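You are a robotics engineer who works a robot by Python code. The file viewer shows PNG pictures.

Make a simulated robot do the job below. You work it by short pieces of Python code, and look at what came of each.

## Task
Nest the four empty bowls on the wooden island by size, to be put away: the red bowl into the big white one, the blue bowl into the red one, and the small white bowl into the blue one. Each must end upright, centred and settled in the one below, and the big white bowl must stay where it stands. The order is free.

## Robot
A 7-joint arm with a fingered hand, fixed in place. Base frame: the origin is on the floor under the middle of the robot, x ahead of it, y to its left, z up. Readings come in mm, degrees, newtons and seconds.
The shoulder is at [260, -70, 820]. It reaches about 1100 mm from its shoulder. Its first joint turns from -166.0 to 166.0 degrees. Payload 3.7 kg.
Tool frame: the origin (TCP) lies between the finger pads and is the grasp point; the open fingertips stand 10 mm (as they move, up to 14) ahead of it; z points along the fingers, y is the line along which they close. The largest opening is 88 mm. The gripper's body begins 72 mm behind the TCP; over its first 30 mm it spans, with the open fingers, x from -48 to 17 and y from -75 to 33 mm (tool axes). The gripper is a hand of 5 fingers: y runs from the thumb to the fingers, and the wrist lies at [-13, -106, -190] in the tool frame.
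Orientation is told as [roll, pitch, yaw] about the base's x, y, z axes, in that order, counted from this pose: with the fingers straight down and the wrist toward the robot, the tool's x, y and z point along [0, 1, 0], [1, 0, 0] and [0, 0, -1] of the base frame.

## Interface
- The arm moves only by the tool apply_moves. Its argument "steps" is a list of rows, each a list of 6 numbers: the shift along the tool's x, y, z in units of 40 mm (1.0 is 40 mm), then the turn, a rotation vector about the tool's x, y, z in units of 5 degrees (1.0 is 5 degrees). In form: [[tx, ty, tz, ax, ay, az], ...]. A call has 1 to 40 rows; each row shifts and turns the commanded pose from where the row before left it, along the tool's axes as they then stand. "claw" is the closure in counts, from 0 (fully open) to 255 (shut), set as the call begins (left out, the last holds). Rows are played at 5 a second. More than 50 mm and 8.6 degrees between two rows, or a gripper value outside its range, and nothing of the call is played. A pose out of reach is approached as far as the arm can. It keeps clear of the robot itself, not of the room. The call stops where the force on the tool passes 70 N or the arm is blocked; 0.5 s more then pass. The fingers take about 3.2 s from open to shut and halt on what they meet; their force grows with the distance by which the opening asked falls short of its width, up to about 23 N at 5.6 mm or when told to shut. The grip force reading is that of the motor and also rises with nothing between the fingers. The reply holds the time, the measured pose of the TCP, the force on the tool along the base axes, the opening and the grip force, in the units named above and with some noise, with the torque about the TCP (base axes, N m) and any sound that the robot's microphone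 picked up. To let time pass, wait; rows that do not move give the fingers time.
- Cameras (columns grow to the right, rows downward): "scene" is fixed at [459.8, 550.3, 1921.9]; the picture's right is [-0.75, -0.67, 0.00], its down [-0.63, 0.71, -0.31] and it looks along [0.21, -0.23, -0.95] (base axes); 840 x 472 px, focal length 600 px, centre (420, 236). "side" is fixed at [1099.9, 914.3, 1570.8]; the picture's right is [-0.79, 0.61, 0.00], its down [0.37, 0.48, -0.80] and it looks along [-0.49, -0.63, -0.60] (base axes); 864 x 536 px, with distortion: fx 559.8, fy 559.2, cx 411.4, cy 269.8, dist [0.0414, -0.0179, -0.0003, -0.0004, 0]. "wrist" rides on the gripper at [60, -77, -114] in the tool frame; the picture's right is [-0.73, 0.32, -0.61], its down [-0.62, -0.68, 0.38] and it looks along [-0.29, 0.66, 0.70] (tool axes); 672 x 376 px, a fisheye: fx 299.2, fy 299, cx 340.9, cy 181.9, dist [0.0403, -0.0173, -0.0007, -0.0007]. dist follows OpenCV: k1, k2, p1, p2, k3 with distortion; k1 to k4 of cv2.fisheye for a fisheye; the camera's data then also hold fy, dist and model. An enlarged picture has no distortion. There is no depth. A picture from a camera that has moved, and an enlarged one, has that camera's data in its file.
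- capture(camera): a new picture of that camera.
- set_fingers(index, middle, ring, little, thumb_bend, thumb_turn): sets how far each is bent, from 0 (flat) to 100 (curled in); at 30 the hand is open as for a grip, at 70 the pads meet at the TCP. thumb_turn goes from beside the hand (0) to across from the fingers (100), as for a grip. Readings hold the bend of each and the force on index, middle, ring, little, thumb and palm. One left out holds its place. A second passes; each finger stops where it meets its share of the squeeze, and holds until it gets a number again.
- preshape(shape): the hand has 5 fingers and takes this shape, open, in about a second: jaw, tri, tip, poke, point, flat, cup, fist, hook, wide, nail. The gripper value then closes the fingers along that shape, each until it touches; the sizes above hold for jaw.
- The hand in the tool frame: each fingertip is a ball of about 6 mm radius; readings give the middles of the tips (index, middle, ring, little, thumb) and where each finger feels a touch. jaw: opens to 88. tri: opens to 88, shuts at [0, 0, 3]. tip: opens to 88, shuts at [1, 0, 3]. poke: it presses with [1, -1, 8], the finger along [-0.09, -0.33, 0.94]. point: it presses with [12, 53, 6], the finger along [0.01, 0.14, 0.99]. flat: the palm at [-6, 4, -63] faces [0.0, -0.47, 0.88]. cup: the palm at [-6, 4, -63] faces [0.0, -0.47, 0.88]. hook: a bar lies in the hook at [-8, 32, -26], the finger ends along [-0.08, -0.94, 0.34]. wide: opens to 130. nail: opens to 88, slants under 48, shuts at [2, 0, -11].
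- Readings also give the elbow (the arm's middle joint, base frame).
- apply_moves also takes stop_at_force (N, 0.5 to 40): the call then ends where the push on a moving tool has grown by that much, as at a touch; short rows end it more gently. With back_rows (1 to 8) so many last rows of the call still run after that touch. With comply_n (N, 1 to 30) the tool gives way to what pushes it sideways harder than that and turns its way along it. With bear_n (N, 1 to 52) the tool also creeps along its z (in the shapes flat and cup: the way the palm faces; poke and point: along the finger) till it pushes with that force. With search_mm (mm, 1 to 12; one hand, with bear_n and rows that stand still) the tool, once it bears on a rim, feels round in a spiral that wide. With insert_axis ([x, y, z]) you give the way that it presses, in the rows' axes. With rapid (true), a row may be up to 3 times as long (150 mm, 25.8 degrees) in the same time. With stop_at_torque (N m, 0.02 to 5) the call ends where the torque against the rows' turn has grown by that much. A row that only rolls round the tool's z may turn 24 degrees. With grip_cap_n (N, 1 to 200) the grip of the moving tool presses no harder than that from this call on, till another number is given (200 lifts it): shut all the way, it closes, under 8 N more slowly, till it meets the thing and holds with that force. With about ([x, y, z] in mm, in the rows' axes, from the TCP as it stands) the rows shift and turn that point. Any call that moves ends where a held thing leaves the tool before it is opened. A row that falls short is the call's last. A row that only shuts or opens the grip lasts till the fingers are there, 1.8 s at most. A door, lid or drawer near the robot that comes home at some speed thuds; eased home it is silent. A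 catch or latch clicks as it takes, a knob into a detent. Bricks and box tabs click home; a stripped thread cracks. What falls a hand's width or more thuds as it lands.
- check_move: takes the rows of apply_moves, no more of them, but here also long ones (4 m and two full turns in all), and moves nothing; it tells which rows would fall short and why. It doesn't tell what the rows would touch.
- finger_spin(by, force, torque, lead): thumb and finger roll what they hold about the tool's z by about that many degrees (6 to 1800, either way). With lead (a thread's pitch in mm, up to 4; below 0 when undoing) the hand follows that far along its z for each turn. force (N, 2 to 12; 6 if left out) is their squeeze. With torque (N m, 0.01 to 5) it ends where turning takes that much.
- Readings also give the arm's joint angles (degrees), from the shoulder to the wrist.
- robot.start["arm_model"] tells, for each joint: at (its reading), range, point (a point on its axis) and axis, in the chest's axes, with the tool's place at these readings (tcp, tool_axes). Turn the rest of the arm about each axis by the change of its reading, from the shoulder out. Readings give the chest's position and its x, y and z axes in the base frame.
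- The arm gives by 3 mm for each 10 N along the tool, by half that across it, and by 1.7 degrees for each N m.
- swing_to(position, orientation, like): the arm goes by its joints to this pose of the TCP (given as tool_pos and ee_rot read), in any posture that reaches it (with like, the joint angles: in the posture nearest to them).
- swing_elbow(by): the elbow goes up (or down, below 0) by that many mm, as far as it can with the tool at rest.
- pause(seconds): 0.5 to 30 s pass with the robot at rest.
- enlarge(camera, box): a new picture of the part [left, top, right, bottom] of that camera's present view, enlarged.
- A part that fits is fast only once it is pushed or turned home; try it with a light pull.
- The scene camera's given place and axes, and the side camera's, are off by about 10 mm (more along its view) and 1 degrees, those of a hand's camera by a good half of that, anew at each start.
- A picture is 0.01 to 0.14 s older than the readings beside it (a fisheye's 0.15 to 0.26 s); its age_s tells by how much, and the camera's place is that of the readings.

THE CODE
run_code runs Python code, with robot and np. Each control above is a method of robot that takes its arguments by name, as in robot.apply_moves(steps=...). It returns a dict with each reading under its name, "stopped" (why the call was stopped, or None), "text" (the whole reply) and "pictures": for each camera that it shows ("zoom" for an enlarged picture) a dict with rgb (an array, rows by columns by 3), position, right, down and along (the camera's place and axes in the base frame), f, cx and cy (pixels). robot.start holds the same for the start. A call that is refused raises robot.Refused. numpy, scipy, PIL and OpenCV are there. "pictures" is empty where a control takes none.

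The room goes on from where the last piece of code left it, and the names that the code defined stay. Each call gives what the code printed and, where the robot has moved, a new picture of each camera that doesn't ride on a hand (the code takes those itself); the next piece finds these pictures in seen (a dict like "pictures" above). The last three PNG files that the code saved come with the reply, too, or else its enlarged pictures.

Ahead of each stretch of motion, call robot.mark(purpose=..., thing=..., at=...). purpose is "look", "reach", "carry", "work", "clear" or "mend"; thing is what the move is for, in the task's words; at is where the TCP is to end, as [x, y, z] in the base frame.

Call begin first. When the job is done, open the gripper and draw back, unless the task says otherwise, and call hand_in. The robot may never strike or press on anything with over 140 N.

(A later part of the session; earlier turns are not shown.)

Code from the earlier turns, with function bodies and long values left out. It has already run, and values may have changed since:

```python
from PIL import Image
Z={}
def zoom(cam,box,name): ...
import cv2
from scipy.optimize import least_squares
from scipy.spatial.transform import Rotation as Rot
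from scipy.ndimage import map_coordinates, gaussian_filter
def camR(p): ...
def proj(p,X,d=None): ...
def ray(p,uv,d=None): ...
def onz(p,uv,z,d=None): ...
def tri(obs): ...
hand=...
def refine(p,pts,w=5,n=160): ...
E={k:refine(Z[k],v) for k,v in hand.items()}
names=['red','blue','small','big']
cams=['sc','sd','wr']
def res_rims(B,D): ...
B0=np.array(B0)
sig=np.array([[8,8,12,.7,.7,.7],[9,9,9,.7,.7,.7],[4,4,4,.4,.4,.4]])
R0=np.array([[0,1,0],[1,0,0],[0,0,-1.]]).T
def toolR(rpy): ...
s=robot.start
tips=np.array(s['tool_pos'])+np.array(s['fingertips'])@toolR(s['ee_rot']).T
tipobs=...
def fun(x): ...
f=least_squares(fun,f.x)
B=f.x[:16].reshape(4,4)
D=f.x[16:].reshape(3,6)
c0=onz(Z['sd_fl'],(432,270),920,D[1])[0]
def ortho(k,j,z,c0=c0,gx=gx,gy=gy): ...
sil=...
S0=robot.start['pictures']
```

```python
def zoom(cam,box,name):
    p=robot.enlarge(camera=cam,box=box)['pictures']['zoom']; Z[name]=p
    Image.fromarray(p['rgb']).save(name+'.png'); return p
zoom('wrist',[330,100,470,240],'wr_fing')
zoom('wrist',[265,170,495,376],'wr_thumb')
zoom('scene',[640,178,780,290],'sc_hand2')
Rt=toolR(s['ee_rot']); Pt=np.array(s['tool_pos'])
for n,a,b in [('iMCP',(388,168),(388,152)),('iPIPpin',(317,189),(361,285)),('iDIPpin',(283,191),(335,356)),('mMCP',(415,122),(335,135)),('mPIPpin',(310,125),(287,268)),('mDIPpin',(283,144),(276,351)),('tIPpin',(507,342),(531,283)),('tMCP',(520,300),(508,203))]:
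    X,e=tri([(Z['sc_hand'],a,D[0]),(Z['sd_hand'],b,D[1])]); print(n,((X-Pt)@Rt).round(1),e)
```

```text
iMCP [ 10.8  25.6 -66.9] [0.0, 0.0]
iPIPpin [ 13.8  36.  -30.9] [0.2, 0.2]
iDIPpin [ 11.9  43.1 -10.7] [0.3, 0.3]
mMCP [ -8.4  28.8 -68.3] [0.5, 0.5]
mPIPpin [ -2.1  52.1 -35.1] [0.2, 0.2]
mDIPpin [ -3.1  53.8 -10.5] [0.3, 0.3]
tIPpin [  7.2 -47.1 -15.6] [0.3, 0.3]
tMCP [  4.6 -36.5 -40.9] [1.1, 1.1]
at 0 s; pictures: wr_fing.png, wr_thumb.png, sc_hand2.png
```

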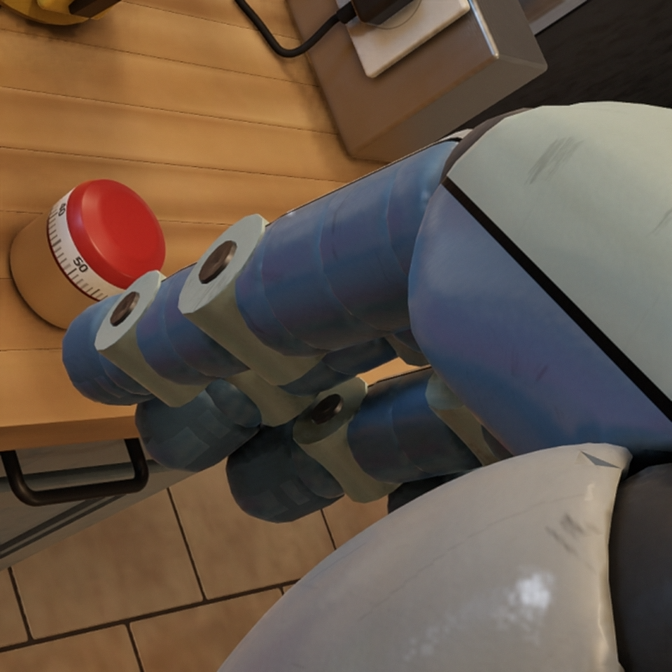

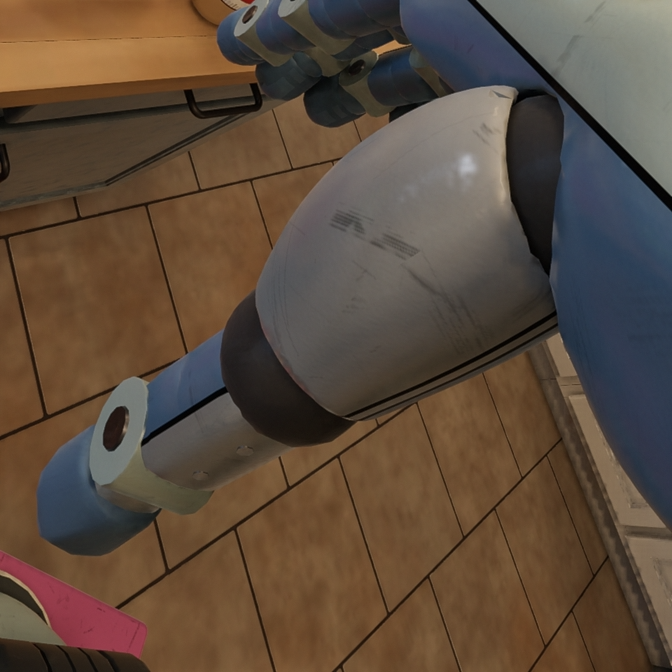

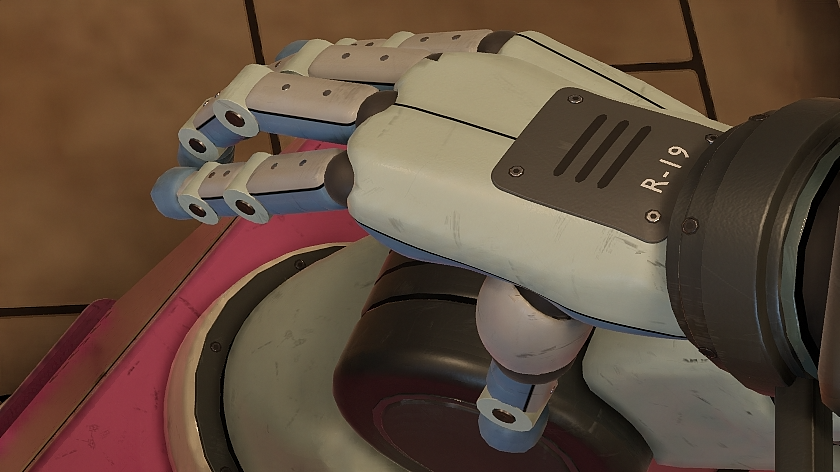

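```python
zoom('side',[440,0,720,300],'sd_pole')
zoom('scene',[500,220,840,472],'sc_pole')
print('red pole base',tri([(S0['scene'],(672,436),D[0]),(S0['side'],(580,213),D[1])]))
for z in (0,300,660,800,920): print(z,onz(S0['side'],[(560,258)],z,D[1]).round(0), proj(S0['scene'],onz(S0['side'],[(560,258)],z,D[1]),D[0]).round(0))
for z in (1000,1100,1200,1300,1400): print(z,onz(S0['side'],[(590,15)],z,D[1]).round(0), proj(S0['scene'],onz(S0['side'],[(590,15)],z,D[1]),D[0]).round(0))
zoom('wrist',[0,180,300,376],'wr_pole')
```

```text
red pole base (array([194.73285202, 316.05472433, 960.52059833]), [5.9, 5.9])
0 [[-813. -391.    0.]] [[977. 497.]]
300 [[-449. -143.  300.]] [[895. 481.]]
660 [[-13. 155. 660.]] [[749. 451.]]
800 [[157. 271. 800.]] [[670. 435.]]
920 [[302. 370. 920.]] [[585. 418.]]
1000 [[-1071.  -660.  1000.]] [[1914.  554.]]
1100 [[-692. -385. 1100.]] [[1671.  518.]]
1200 [[-314. -111. 1200.]] [[1375.  473.]]
1300 [[  65.  164. 1300.]] [[1009.  417.]]
1400 [[ 443.  438. 1400.]] [[542. 346.]]
at 0 s; pictures: sd_pole.png, sc_pole.png, wr_pole.png
```

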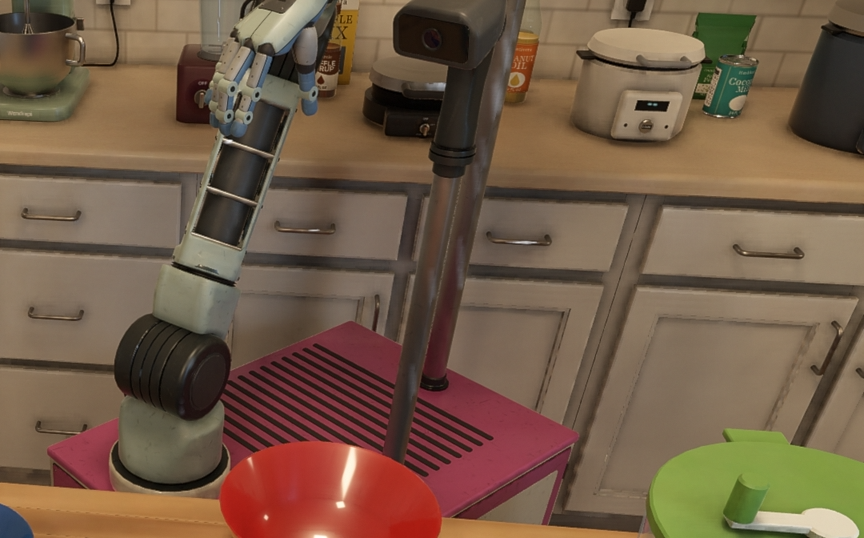

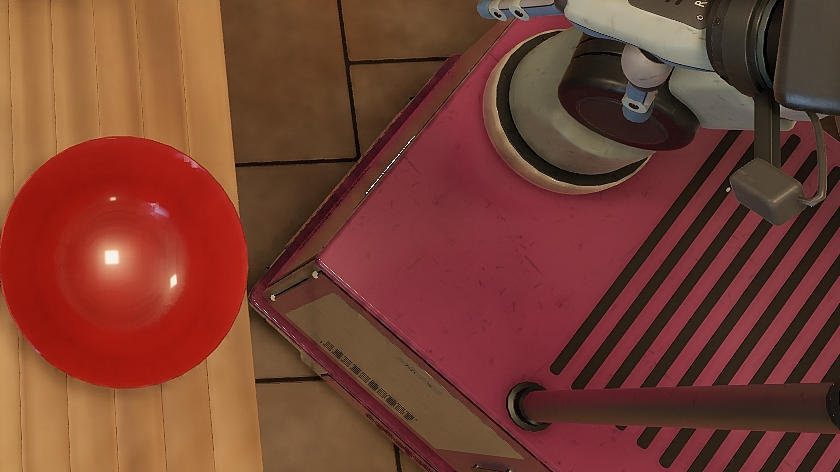

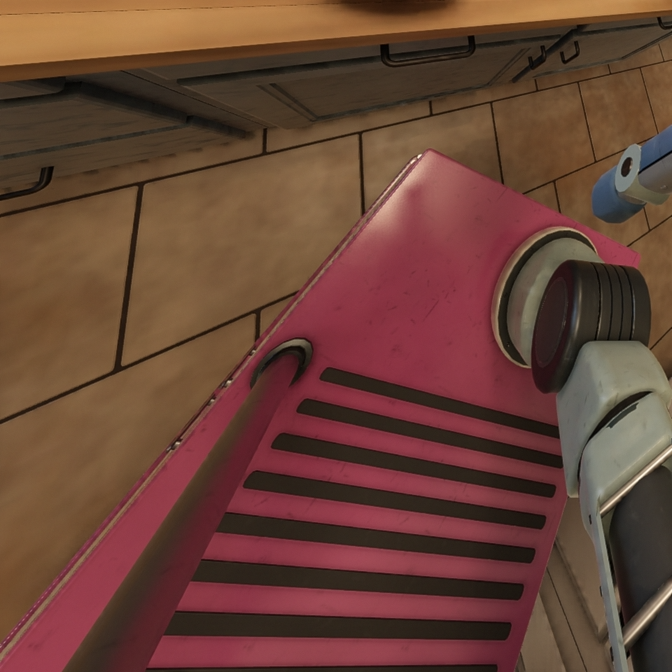

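```python
print('pole',tri([(Z['sc_pole'],(530,405),D[0]),(Z['wr_pole'],(283,365),D[2])]))
am=robot.start['arm_model']; CH=np.array([260.,0,820])
def fk(q):
    R=np.eye(3);t=np.zeros(3);pts=[];axs=[]
    for i in range(7):
        a=np.array(am['axis'][i]);p=np.array(am['point'][i])
        pts.append(R@p+t+CH);axs.append(R@a)
        Ri=Rot.from_rotvec(a/np.linalg.norm(a)*np.radians(q[i]-am['at'][i])).as_matrix()
        t=R@(p-Ri@p)+t;R=R@Ri
    return R@np.array(am['tcp'])+t+CH,R@np.array(am['tool_axes']).T,np.array(pts),np.array(axs)
def ik(q,P,R):
    q=np.array(q,float)
    for _ in range(40):
        p,r,pts,axs=fk(q); e=np.r_[(P-p)/300,Rot.from_matrix(R@r.T).as_rotvec()]
        if np.linalg.norm(e)<1e-4:break
        J=np.r_[np.cross(axs,p-pts).T/300,axs.T]; q+=np.degrees(J.T@np.linalg.solve(J@J.T+1e-4*np.eye(6),e))
    return q
from scipy.spatial.transform import Slerp
def bez(ctrl,n=400):
    from math import comb
    c=np.array(ctrl,float);m=len(c)-1;t=np.linspace(0,1,n)
    return sum(comb(m,i)*((1-t)**(m-i)*t**i)[:,None]*c[i] for i in range(m+1))
def sstep(u): u=np.clip(u,0,1); return u*u*(3-2*u)
def path(ctrl,Ra,Rb,v=36,acc=12,w=6,rot=(0,1),nmin=2):
    """poses along a Bezier curve, eased in and out; v mm a row, w degrees a row"""
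    C=bez(ctrl) if len(ctrl)<20 else np.array(ctrl); sl=np.r_[0,np.cumsum(np.linalg.norm(np.diff(C,axis=0),axis=1))];L=sl[-1]
    sp=Slerp([0,1],Rot.from_matrix([Ra,Rb])); ang=np.degrees(Rot.from_matrix(Ra.T@Rb).magnitude())
    for n in range(nmin,41):
        k=np.arange(n); st=np.minimum(np.minimum((k+.6)*acc,(n-k-.4)*acc),v)
        if st.sum()<L and n<40: continue
        u=np.cumsum(st)/st.sum(); ur=sstep((u-rot[0])/(rot[1]-rot[0]))
        if np.max(np.diff(np.r_[0,ur]))*ang<=w: break
    tt=np.interp(u*L,sl,np.arange(len(C))) if L>1e-6 else u*0
    P=np.stack([np.interp(tt,np.arange(len(C)),C[:,i]) for i in range(3)],1)
    return list(zip(P,sp(np.clip(ur,0,1)).as_matrix()))
def rows(P,R,poses):
    out=[]
    for p,r in poses:
        out.append([*(R.T@(p-P)/40),*(np.degrees(Rot.from_matrix(R.T@r).as_rotvec())/5)]);P,R=p,r
    return np.round(out,5).tolist()
cur={'P':np.array(s['tool_pos'],float),'R':toolR([0,0,0]),'r':s}
def show(r):
    for k in ('stopped','clock','tool_pos','ee_rot','wrist_force','torque','gripper_width','grasp_force','bend','finger forces','fingertips','joint angles','elbow'): print(k,np.array(r.get(k)).tolist())
def go(poses,extra=0,**kw):
    r=robot.apply_moves(steps=rows(cur['P'],cur['R'],poses)+[[0]*6]*extra,**kw)
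    if r['stopped']: cur['P'],cur['R']=np.array(r['tool_pos'],float),toolR(r['ee_rot'])
    elif poses: cur['P'],cur['R']=poses[-1]
    cur['r']=r; print(r['text']); print('cmd',cur['P'].round(1)); return r
def grasp_pose(c,rad,h,yaw,tilt,xc):
    R=toolR([0,-tilt,yaw]); d=np.array([np.cos(np.radians(yaw)),np.sin(np.radians(yaw)),0])
    return np.array([c[0],c[1],920+h])-d*np.sqrt(rad**2-xc**2)-R[:,0]*xc,R
for yaw in (25,40,55):
    G,RG=grasp_pose(B[0],84,55,yaw,24,-8)
    pre=G-RG[:,2]*75
    ps=path([cur['P'],pre-RG[:,2]*90,pre],cur['R'],RG)
    q=s['joint angles']
    for p,r in ps+[(G,RG)]: q=ik(q,p,r)
    print(yaw,len(ps),G.round(0),q.round(0),fk(q)[2][[3,5]].round(0).tolist())
    for c,rad,h in ((B[3],84,160),(B[3],84,65),(B[1],63,38),(B[3],63,57),(B[2],46,32)):
        G2,R2=grasp_pose(c,rad,h,yaw,24,-8)
        for p,r in path([fk(q)[0],G2],RG,R2): q=ik(q,p,r)
        print('    ',G2.round(0),q.round(0),fk(q)[2][[3,5]].round(0).tolist())
    print(robot.check_move(steps=rows(cur['P'],cur['R'],ps+[(G,RG)]))['text'])
```

```text
pole (array([103.43224786, 225.06932777, 637.3617507 ]), [0.3, 0.3])
25 12 [430. 420. 975.] [ 13. -35.  76. 123. -24.  22.  68.] [[19.0, 27.0, 1210.0], [278.0, 335.0, 1105.0]]
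     [ 716.  542. 1080.] [ 84. -27. 127.  81. -15.  27.  42.] [[270.0, 163.0, 1226.0], [563.0, 457.0, 1210.0]]
     [716. 542. 985.] [ 81. -31. 123.  91. -16.  16.  48.] [[253.0, 196.0, 1206.0], [563.0, 457.0, 1115.0]]
     [736. 241. 958.] [ 51. -11.  79. 126. -29.  -5.  40.] [[242.0, 17.0, 1280.0], [583.0, 157.0, 1088.0]]
     [735. 551. 977.] [ 86. -33. 127.  89. -16.  16.  48.] [[272.0, 205.0, 1199.0], [583.0, 466.0, 1107.0]]
     [912. 369. 952.] [128. -25. 158.  93. -18.   3.  29.] [[416.0, 101.0, 1227.0], [760.0, 284.0, 1082.0]]
every row is in reach
fingertips at the last pose, as now bent (base frame): [[469.0, 444.0, 993.0], [476.0, 432.0, 993.0], [480.0, 419.0, 995.0], [478.0, 404.0, 1009.0], [388.0, 401.0, 954.0]]
40 15 [440. 400. 975.] [  3. -28.  65. 129. -22.   8.  53.] [[60.0, -20.0, 1241.0], [315.0, 279.0, 1105.0]]
     [ 726.  522. 1080.] [101. -18. 147.  86.  -6.  18.  18.] [[316.0, 101.0, 1253.0], [601.0, 401.0, 1210.0]]
     [726. 522. 985.] [ 99. -22. 145.  96.  -7.   6.  21.] [[315.0, 127.0, 1242.0], [601.0, 401.0, 1115.0]]
     [743. 227. 958.] [178.   1. 203. 125. -70. -13.  63.] [[288.0, -52.0, 1288.0], [617.0, 105.0, 1088.0]]
     [742. 536. 977.] [100. -25. 144.  93.  12.   6.   4.] [[322.0, 149.0, 1230.0], [617.0, 415.0, 1107.0]]
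     [917. 357. 952.] [167. -25. 203.  93.   9.   3. -20.] [[483.0, -2.0, 1226.0], [792.0, 236.0, 1082.0]]
every row is in reach
fingertips at the last pose, as now bent (base frame): [[471.0, 434.0, 993.0], [481.0, 424.0, 993.0], [489.0, 413.0, 995.0], [491.0, 397.0, 1009.0], [405.0, 372.0, 954.0]]
55 18 [455. 384. 975.] [-20. -17.  42. 133. -11.  -1.  23.] [[153.0, -80.0, 1276.0], [365.0, 234.0, 1105.0]]
     [ 740.  506. 1080.] [-23.  18.  33.  87. -12.  17.   3.] [[413.0, 18.0, 1254.0], [651.0, 356.0, 1210.0]]
     [740. 506. 985.] [-27.  20.  26.  97. -15.   5.   6.] [[423.0, 35.0, 1247.0], [651.0, 356.0, 1115.0]]
     [753. 214. 958.] [ 58.  29.  96. 122. -20.   4. -13.] [[415.0, -238.0, 1229.0], [664.0, 64.0, 1088.0]]
     [753. 524. 977.] [-31.  22.  22.  94. -13.   5.   4.] [[433.0, 53.0, 1238.0], [663.0, 374.0, 1107.0]]
     [924. 348. 952.] [ 13.  38.  59.  89. -17.  12. -18.] [[563.0, -102.0, 1176.0], [835.0, 198.0, 1082.0]]
every row is in reach
fingertips at the last pose, as now bent (base frame): [[476.0, 425.0, 993.0], [488.0, 418.0, 993.0], [499.0, 409.0, 996.0], [505.0, 394.0, 1009.0], [428.0, 347.0, 954.0]]
at 0 s; pictures: scene, side
```

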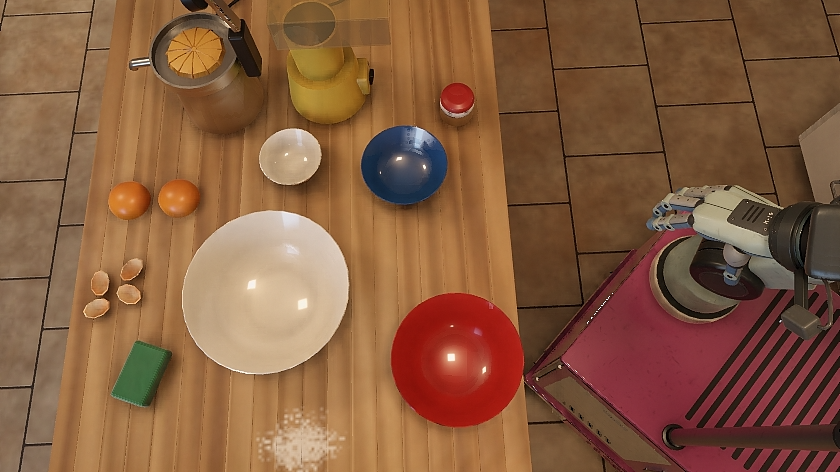

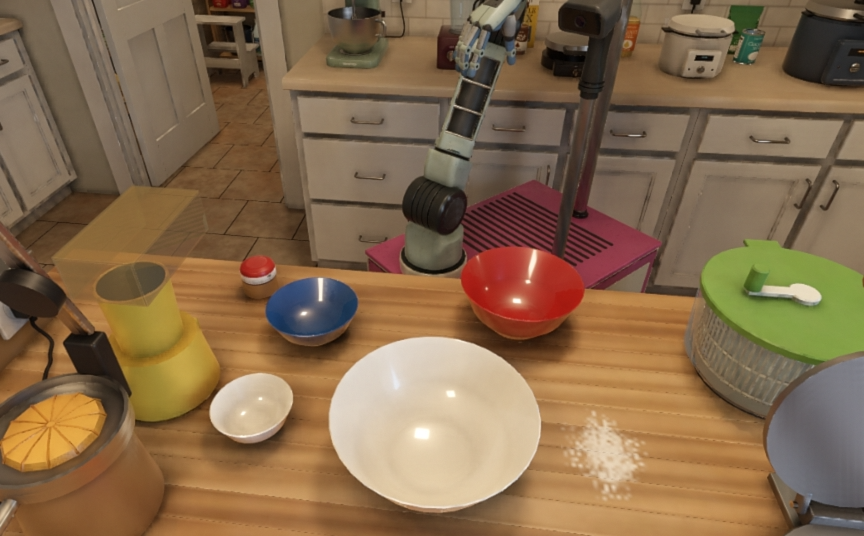

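```python
G,RG=grasp_pose(B[0],84,55,45,22,-8)
pre=G-RG[:,2]*65
ps=path([cur['P'],pre-RG[:,2]*100,pre],cur['R'],RG,v=32)
robot.mark(purpose='reach',thing='red bowl',at=G.round(1).tolist())
r=go(ps,claw=115)
def shot(name='w'):
    p=robot.capture(camera='wrist')['pictures']['wrist']; Z[name]=p
    Image.fromarray(p['rgb']).resize((1344,752),Image.BICUBIC).save(name+'.png'); return p
shot('w1')
zoom('side',[420,140,620,350],'sd1')
zoom('scene',[380,260,640,440],'sc1')
```

```text
clock: 4.2
tool_pos: [427.7, 378.9, 1035.4]
ee_rot: [0.2, -21.9, 44.8]
wrist_force: [0.9, 0.1, 0.4]
torque: [-0.03, 0.01, 0.01]
gripper_width: 49.0
grasp_force: 0.1
shape: jaw
bend: [48.0, 48.0, 48.0, 48.0, 48.0, 100.0]
finger forces: [0.1, 0.0, 0.0, 0.0, 0.0, 0.0]
fingertips: [[4.9, 29.7, 4.5], [-8.5, 30.9, 3.6], [-22.7, 31.6, 0.3], [-36.3, 32.4, -10.2], [-0.2, -29.6, 3.2]]
joint angles: [-22.2, -22.5, 43.1, 125.6, -24.6, 17.5, 46.1]
elbow: [108.8, -100.2, 1262.0]
joints allow a turn about the tool's z of: [40.0, -130.0]
chest position: [261.0, -0.5, 819.9]
chest axes: [[1.0, 0.0, -0.0006], [0.0, 1.0, 0.0], [0.0006, 0.0, 1.0]]
cmd [ 427.1  377.1 1035.3]
at 4 s; pictures: scene, side, w1.png, sd1.png, sc1.png
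```

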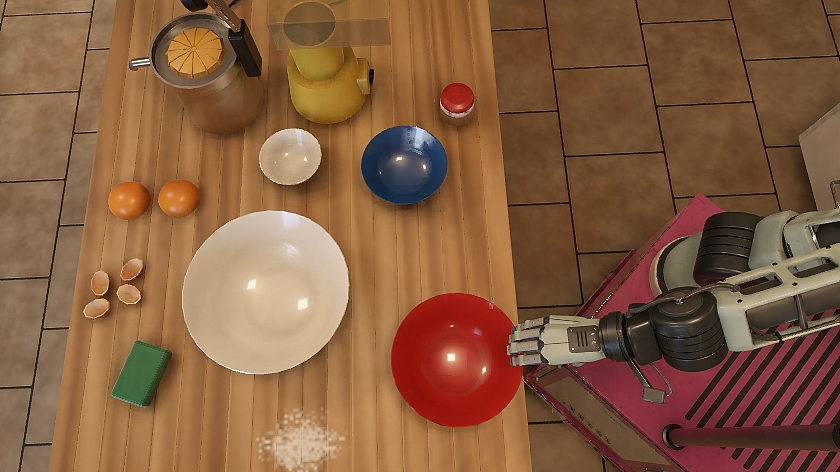

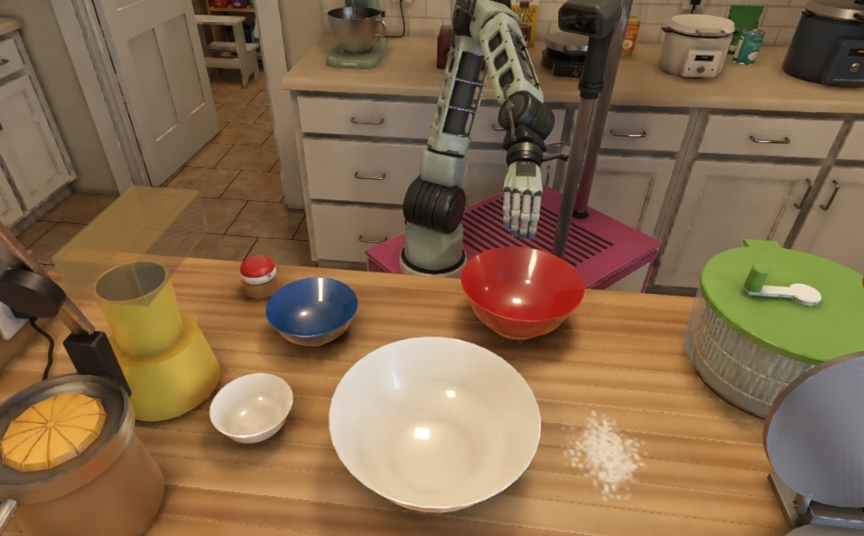

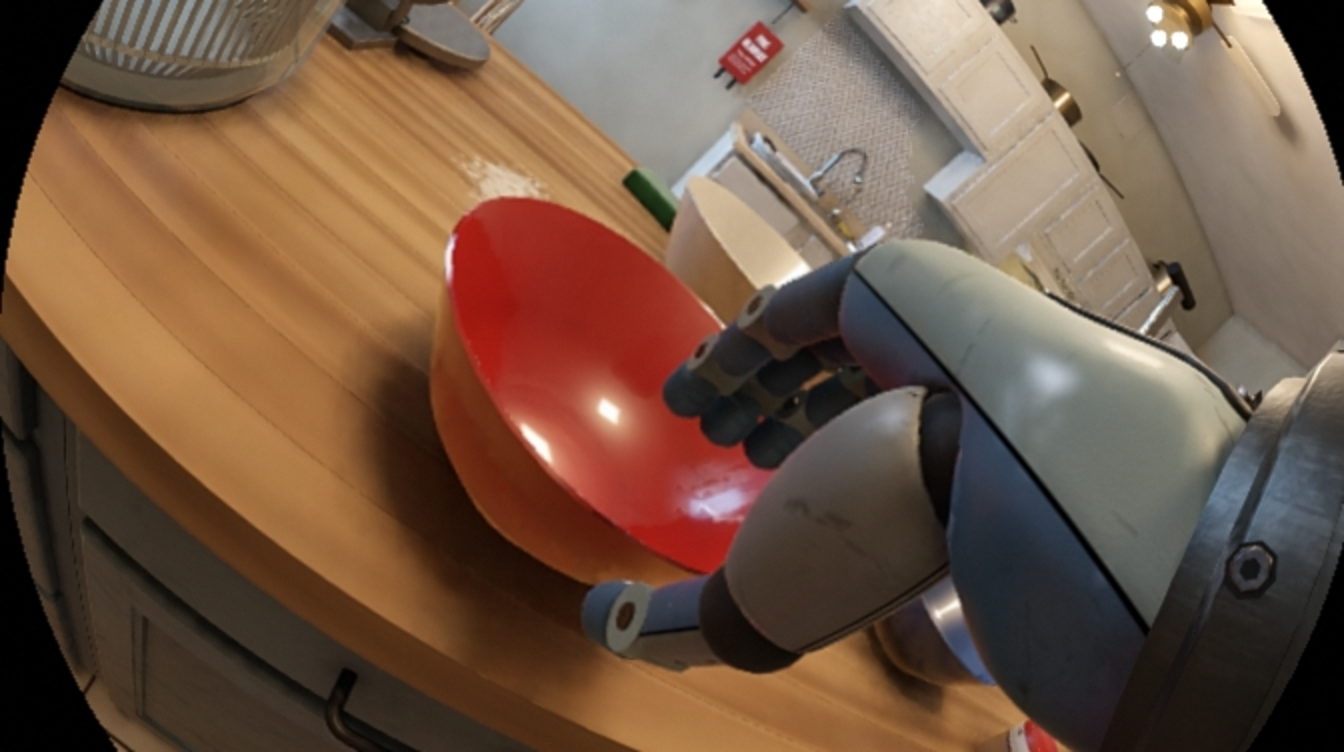

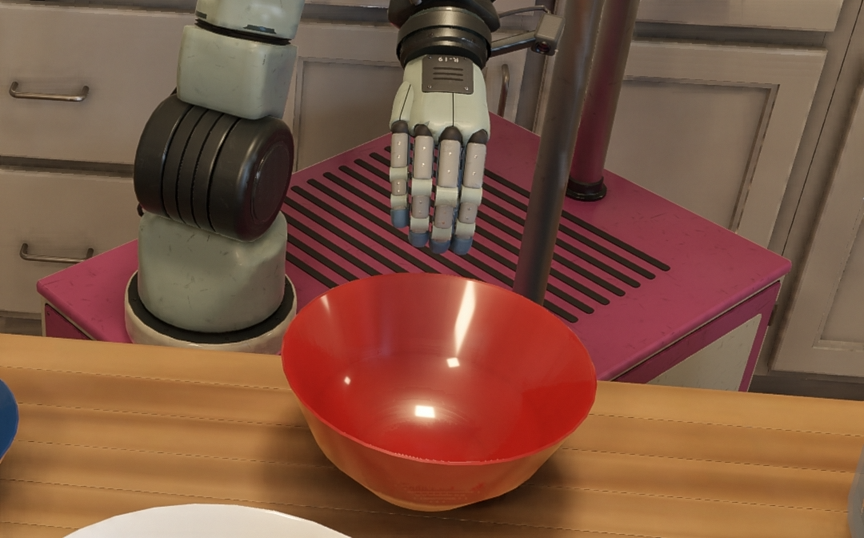

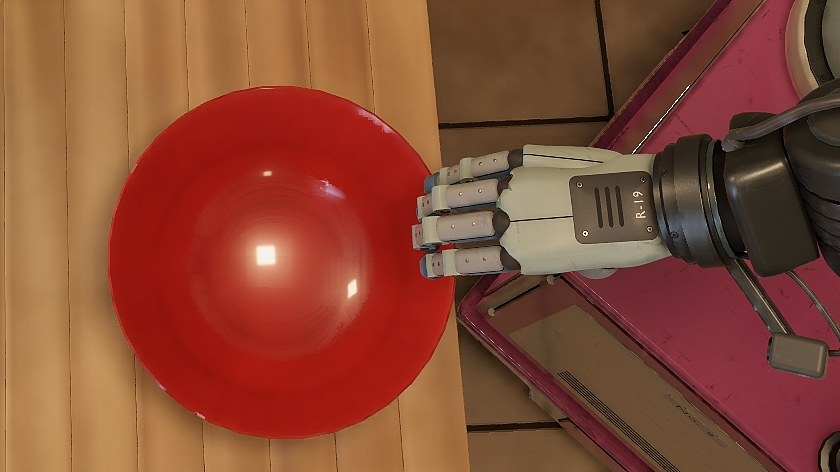

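```python
Rt0=toolR(s['ee_rot'])
def Dw(r):
    M=toolR(r['ee_rot'])@Rt0.T; return np.r_[M@D[2][:3],M@D[2][3:]]
def circ(c,R,n=(0,0,1),N=72):
    n=np.array(n,float);n/=np.linalg.norm(n);a=np.cross([0,1,0],n);a/=np.linalg.norm(a);b=np.cross(n,a);t=np.linspace(0,2*np.pi,N,endpoint=False)
    return np.array(c[:3])+R*(np.cos(t)[:,None]*a+np.sin(t)[:,None]*b)
def tipsW(r): return np.array(r['tool_pos'])+np.array(r['fingertips'])@toolR(r['ee_rot']).T
def over(k,d,curves,r=None,sc=1):
    p=Z[k]; im=cv2.resize(p['rgb'],None,fx=sc,fy=sc,interpolation=cv2.INTER_CUBIC).copy()
    for C in curves:
        for u in proj(p,C,d)*sc: cv2.circle(im,(int(u[0]),int(u[1])),1,(0,255,0),-1)
    if r is not None:
        for u in proj(p,tipsW(r),d)*sc: cv2.circle(im,(int(u[0]),int(u[1])),2,(255,255,0),-1)
    Image.fromarray(im).save(k+'_o.png')
over('w1',Dw(r),[circ(b,b[3]) for b in B],r,2)
zoom('side',[480,190,570,270],'sd1');zoom('scene',[480,305,570,385],'sc1')
over('sd1',D[1],[circ(B[0],B[0,3])],r);over('sc1',D[0],[circ(B[0],B[0,3])],r)
over('w1',Dw(r),[circ(b,b[3]) for b in B],r,2)
```

```text
at 4 s; pictures: sd1_o.png, sc1_o.png, w1_o.png
```

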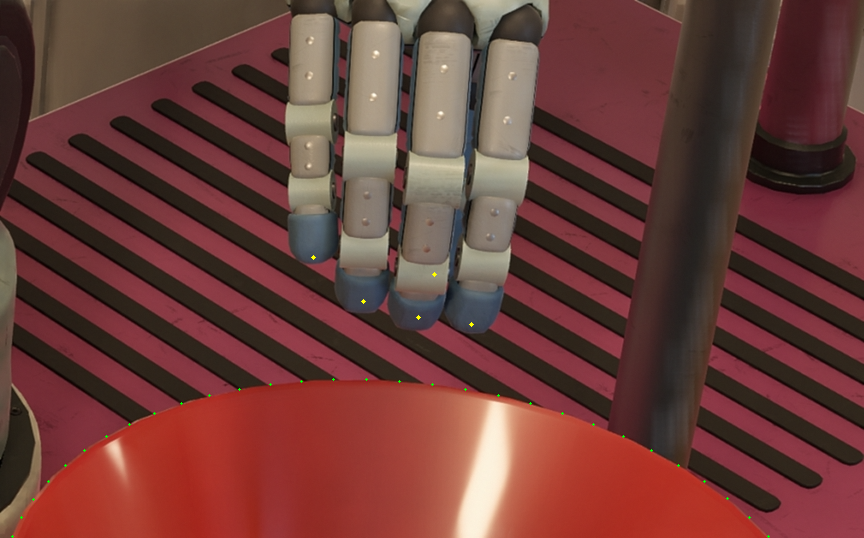

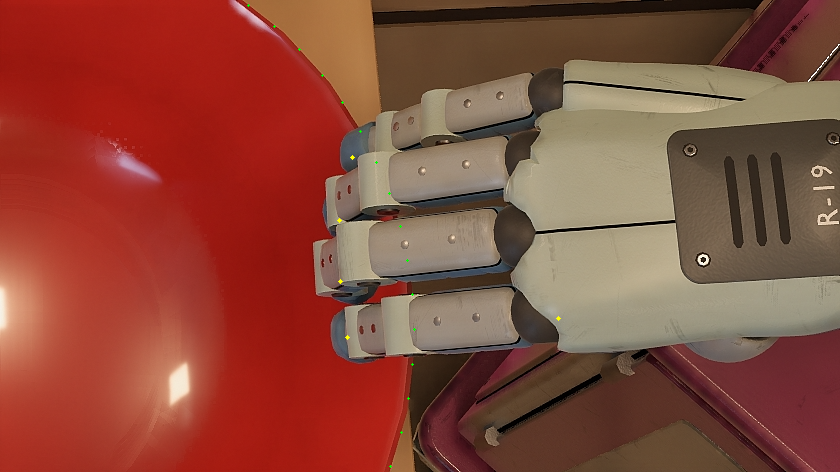

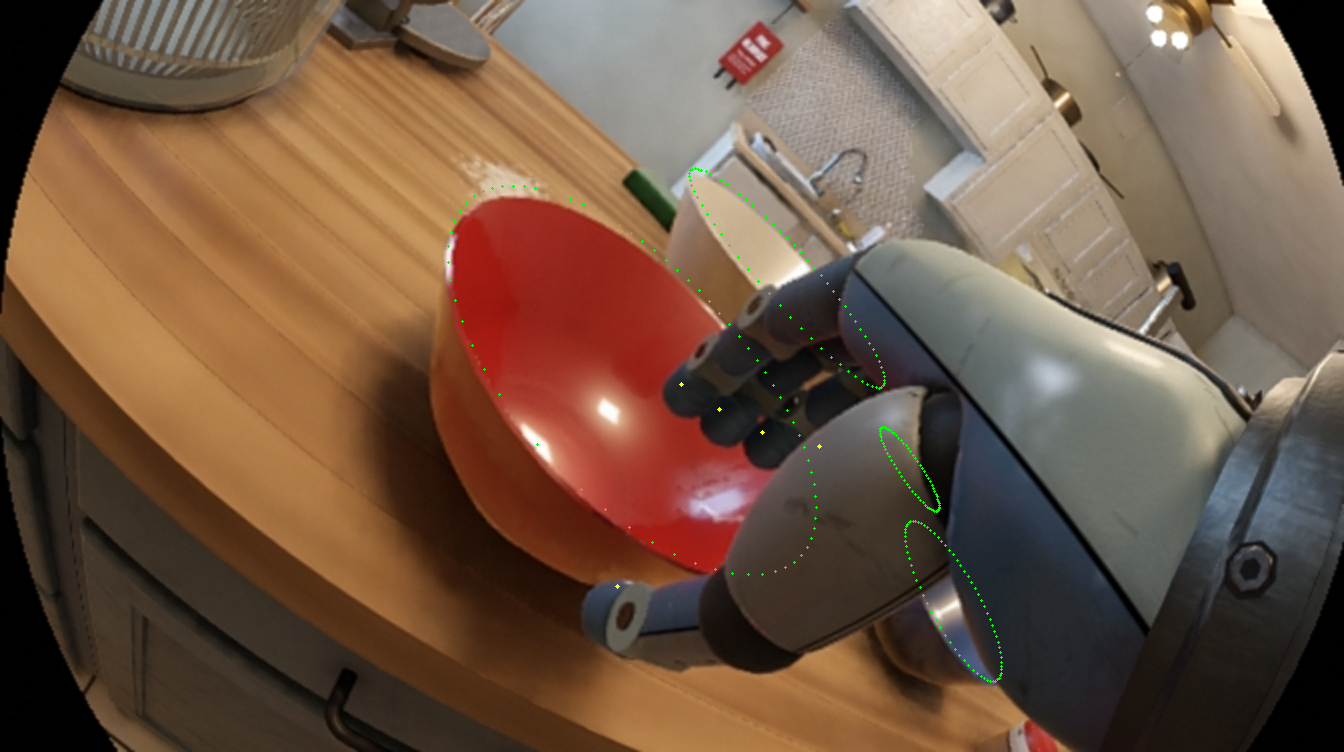

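```python
r1=r
def edgepts(p,pts,w=3,step=4):
    from scipy.interpolate import splprep,splev
    pts=np.array(pts,float); tck,u=splprep(pts.T,s=0,k=min(3,len(pts)-1))
    n=int(np.linalg.norm(np.diff(pts,axis=0),axis=1).sum()/step)+2; t=np.linspace(0,1,n)
    P=np.array(splev(t,tck)).T;T=np.array(splev(t,tck,der=1)).T;N=T[:,::-1]*[1,-1];N/=np.linalg.norm(N,axis=1)[:,None]
    img=gaussian_filter(p['rgb'].astype(float),(0.6,0.6,0)); ss=np.arange(-w,w+.01,.2);out=[]
    for q,nn in zip(P-.5,N):
        L=q+ss[:,None]*nn; v=np.stack([map_coordinates(img[...,c],[L[:,1],L[:,0]],order=1) for c in range(3)],1)
        out.append(L[np.argmax(np.linalg.norm(gaussian_filter(np.gradient(v,axis=0),(2,0)),axis=1))])
    return np.array(out)+.5
w1red=np.r_[edgepts(Z['w1'],np.array([(462,218),(490,200),(530,198),(580,213),(630,243),(680,283),(715,318)])/2,2),
 np.array([(451,290),(462,335),(487,385),(520,432),(556,475),(610,520),(660,550),(705,571)])/2]
w1big=np.array([(700,176),(688,188),(730,191),(765,223),(800,258),(712,235),(745,277)])/2
def DwD(r,d):
    M=toolR(r['ee_rot'])@Rt0.T; return np.r_[M@d[:3],M@d[3:]]
TO=[(k,j,s,i,uv,5) for k,j,i,uv in tipobs]+[('sd1',1,r1,0,(472,309),4),('sd1',1,r1,1,(417,306),4),('sd1',1,r1,2,(362,289),4),('sd1',1,r1,3,(313,241),4),('sc1',0,r1,0,(357,335),4),('sc1',0,r1,3,(364,149),4),
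('w1',2,r1,0,(344,196),2),('w1',2,r1,1,(362.5,211),2),('w1',2,r1,2,(384,222.5),2),('w1',2,r1,4,(306.5,306),2),('wr_fing',2,s,0,(105,357),10),('wr_fing',2,s,1,(180,425),10),('wr_fing',2,s,2,(267,480),10),('wr_thumb',2,s,4,(88,502),10)]
RO=[('w1',r1,0,w1red),('w1',r1,3,w1big)]
def rimres(p,pts,c,R,d,n=(0,0,1)):
    U=proj(p,circ(c,R,n,180),d); A=U;Bv=np.roll(U,-1,0)-U
    dd=pts[:,None]-A[None]; t=np.clip((dd*Bv).sum(2)/(Bv**2).sum(1),0,1); e=dd-t[...,None]*Bv; i=np.argmin((e**2).sum(2),1)
    e=e[np.arange(len(pts)),i]; b=Bv[i]; return np.sign(e[:,0]*b[:,1]-e[:,1]*b[:,0])*np.linalg.norm(e,axis=1)
def fun(x):
    B=x[:16].reshape(4,4);D=x[16:34].reshape(3,6); e1=x[34:40]
    dd=lambda j,rr:(D[j] if j<2 else DwD(rr,D[2]+(e1 if rr is r1 else 0)))
    r=np.concatenate(res_rims(B,D)); r=np.sign(r)*np.sqrt(2*(np.sqrt(1+(r/.3)**2)-1))*0.3
    t=np.concatenate([(proj(Z[k],tipsW(rr)[i],dd(j,rr))[0]-uv)/sg for k,j,rr,i,uv,sg in TO])
    w=np.concatenate([rimres(Z[k],pts,B[i],B[i,3],dd(2,rr))/1.0 for k,rr,i,pts in RO])
    return np.r_[r,(D/sig).ravel(),e1/[.4,.4,.4,.08,.08,.08],w,t]
f=least_squares(fun,np.r_[f.x[:34],np.zeros(6)]); B=f.x[:16].reshape(4,4);D=f.x[16:34].reshape(3,6)
print(B.round(1));print(D.round(2),f.x[34:].round(2)); print([round(float(np.std(r)),2) for r in res_rims(B,D)]); print(f.fun[-2*len(TO):].reshape(-1,2).round(1).tolist()); print(f.fun[-2*len(TO)-len(w1red)-7:-2*len(TO)].round(1))
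print(np.sqrt(np.diag(np.linalg.inv(f.jac.T@f.jac)))[:16].reshape(4,4).round(1))
for z in range(912,926,1):
    o=[ortho(k,j,z)[...,2].astype(float) for j,k in enumerate(['sc_fl','sd_fl','wr_fl'])]
    m=(o[0]>0)&(o[1]>0)&(o[2]>0)
    print(z,np.corrcoef([a[m] for a in o])[np.triu_indices(3,1)].round(3))
pts=np.array([(443,290),(436,330),(431,380),(436,420),(452,462),(476,505),(505,537),(545,563),(585,583)])/2
t=np.linspace(0,len(pts)-1,200); P=np.c_[np.interp(t,range(len(pts)),pts[:,0]),np.interp(t,range(len(pts)),pts[:,1])]
print([(int(z),round(float(np.min(np.linalg.norm(onz(Z['w1'],P,z,Dw(r1))[:,:2]-B[0,:2],axis=1))),1)) for z in np.arange(940,B[0,2],5)])
over('w1',Dw(r1),[circ(b,b[3]) for b in B],r1,2)
```

```text
[[ 512.1  450.6 1006.1   99.9]
 [ 800.5  260.8  976.1   74.9]
 [ 963.6  381.1  966.2   55.1]
 [ 800.9  573.  1016.4  130. ]]
[[ 6.23  8.79 -0.31  0.38 -1.07  0.72]
 [ 1.88  0.22  3.21 -0.2   0.2   0.02]
 [ 5.88  1.07  0.33 -0.22 -0.06 -0.62]] [ 0.64  0.75  0.5   0.13 -0.18  0.06]
[0.55, 0.53, 0.51, 0.34, 0.33, 0.92, 0.16, 0.13, 0.2, 0.2, 0.22, 0.25]
[[1.3, -0.3], [-0.0, -0.5], [-0.3, -0.4], [-0.4, 0.2], [0.6, -0.9], [0.7, -0.3], [-0.3, 0.2], [0.4, -0.6], [0.5, -0.3], [0.3, 0.8], [1.3, 0.0], [0.8, 1.8], [-1.1, 1.2], [-1.0, -0.3], [-1.2, -0.3], [2.0, -3.2], [1.2, 1.7], [0.5, 1.5], [0.2, 1.1], [-0.3, -0.8]]
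[-0.5  1.1  1.1 -0.1  0.   0.2 -0.2  0.5  0.9  0.5  0.6  0.4  0.3  0.3
  0.6  0.2  0.4  0.3  0.3  0.   0.5  0.4  0.3  0.2  0.2  0.3  0.3  0.3
  0.2 -0.2  0.4  0.8  0.9 -1.3 -0.9 -1.  -1.4 -1.4 -1.  -0.2 -0.9 -0.5
 -0.  -0.5  0.6  1.7  0.9  0.2 -0.5 -0.7  0.3  0.1 -1.4 -1.2]
[[0.5 0.5 0.4 0.2]
 [0.8 0.9 0.5 0.1]
 [1.1 1.2 0.6 0.1]
 [1.  1.  0.5 0.2]]
912 [0.836 0.859 0.793]
913 [0.87  0.891 0.822]
914 [0.907 0.925 0.866]
915 [0.939 0.956 0.926]
916 [0.975 0.973 0.978]
917 [0.961 0.969 0.976]
918 [0.942 0.95  0.929]
919 [0.912 0.925 0.866]
920 [0.872 0.89  0.818]
921 [0.838 0.859 0.788]
922 [0.807 0.828 0.765]
923 [0.786 0.803 0.746]
924 [0.769 0.784 0.727]
925 [0.755 0.769 0.71 ]
[(940, 68.5), (945, 72.5), (950, 76.0), (955, 78.5), (960, 80.8), (965, 83.0), (970, 85.2), (975, 87.1), (980, 89.1), (985, 91.1), (990, 93.3), (995, 95.9), (1000, 99.1), (1005, 102.8)]
at 4 s; pictures: w1_o.png
```

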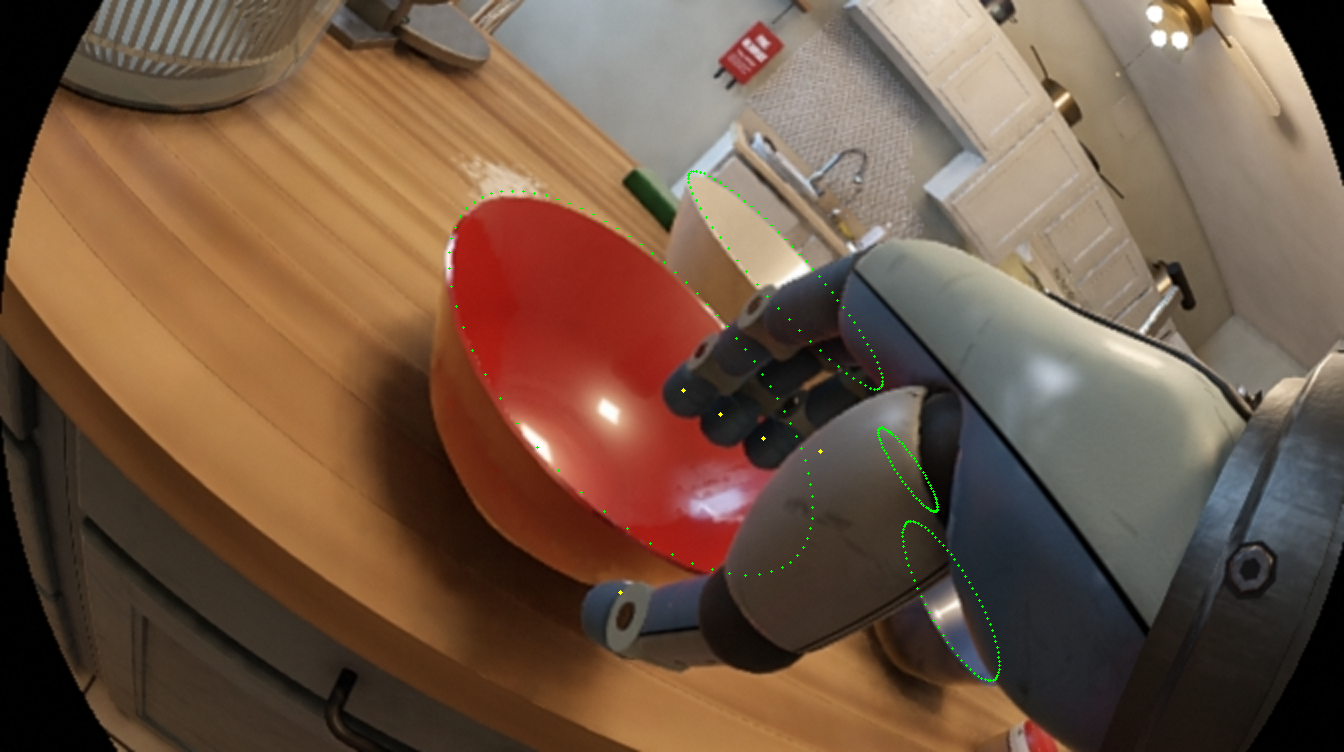

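```python
TZ=916.3
def grasp_pose(c,rad,h,yaw,tilt,xc):
    R=toolR([0,-tilt,yaw]); d=np.array([np.cos(np.radians(yaw)),np.sin(np.radians(yaw)),0])
    return np.array([c[0],c[1],TZ+h])-d*np.sqrt(rad**2-xc**2)-R[:,0]*xc,R
G,RG=grasp_pose(B[0],84.8,55,45,22,-8)
robot.mark(purpose='reach',thing='red bowl',at=G.round(1).tolist())
r=go(path([cur['P'],G],cur['R'],RG,v=18,acc=8))
if not r['stopped'] and max(r['finger forces'])<1.5:
    r=go([],extra=1,claw=255)
shot('w2')
zoom('side',[440,190,620,350],'sd2')
zoom('scene',[380,270,600,440],'sc2')
```

```text
clock: 5.8
tool_pos: [447.0, 396.6, 971.8]
ee_rot: [0.2, -22.0, 45.1]
wrist_force: [1.1, 0.1, 0.3]
torque: [0.05, -0.01, -0.01]
gripper_width: 49.0
grasp_force: 0.0
shape: jaw
bend: [48.0, 48.0, 48.0, 48.0, 48.0, 100.0]
finger forces: [0.0, 0.0, 0.0, 0.1, 0.0, 0.0]
fingertips: [[4.9, 29.7, 4.5], [-8.5, 30.9, 3.6], [-22.7, 31.6, 0.3], [-36.3, 32.4, -10.2], [-0.2, -29.6, 3.2]]
joint angles: [-3.1, -21.9, 59.7, 130.0, -28.4, 6.4, 52.3]
elbow: [103.9, -41.6, 1260.4]
joints allow a turn about the tool's z of: [30.0, -20.0]
chest position: [261.0, -0.4, 819.9]
chest axes: [[1.0, 0.0, -0.0006], [0.0, 1.0, -0.0002], [0.0006, 0.0002, 1.0]]
cmd [446.8 396.6 971.3]
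clock: 8.1
tool_pos: [447.1, 396.9, 971.8]
ee_rot: [-0.1, -22.0, 45.4]
wrist_force: [1.3, 0.9, -0.1]
mean force: [0.72, 0.66, 0.4]
torque: [-0.05, -0.09, 0.05]
gripper_width: 1.3
grasp_force: 23.0
shape: jaw
bend: [70.0, 70.0, 70.0, 68.0, 72.0, 100.0]
finger forces: [7.6, 5.2, 1.2, 1.4, 13.3, 0.0]
fingertips: [[5.6, 7.0, 2.7], [-9.4, 3.5, 3.7], [-23.3, 6.9, -0.8], [-35.7, 10.4, -9.5], [1.4, -3.6, 1.2]]
touch: [[7.1, 3.3, 3.7], [-7.8, 0.0, 3.2], [-24.2, 3.8, -0.2], [-37.1, 6.2, -9.9], [-0.1, -0.9, 0.6]]
joint angles: [-3.1, -21.8, 59.7, 130.0, -28.4, 6.4, 52.2]
elbow: [104.5, -39.2, 1257.0]
joints allow a turn about the tool's z of: [30.0, -20.0]
chest position: [261.0, -0.3, 819.9]
chest axes: [[1.0, 0.0, -0.0006], [0.0, 1.0, -0.0002], [0.0006, 0.0002, 1.0]]
cmd [446.8 396.6 971.3]
at 8 s; pictures: scene, side, w2.png, sd2.png, sc2.png
```

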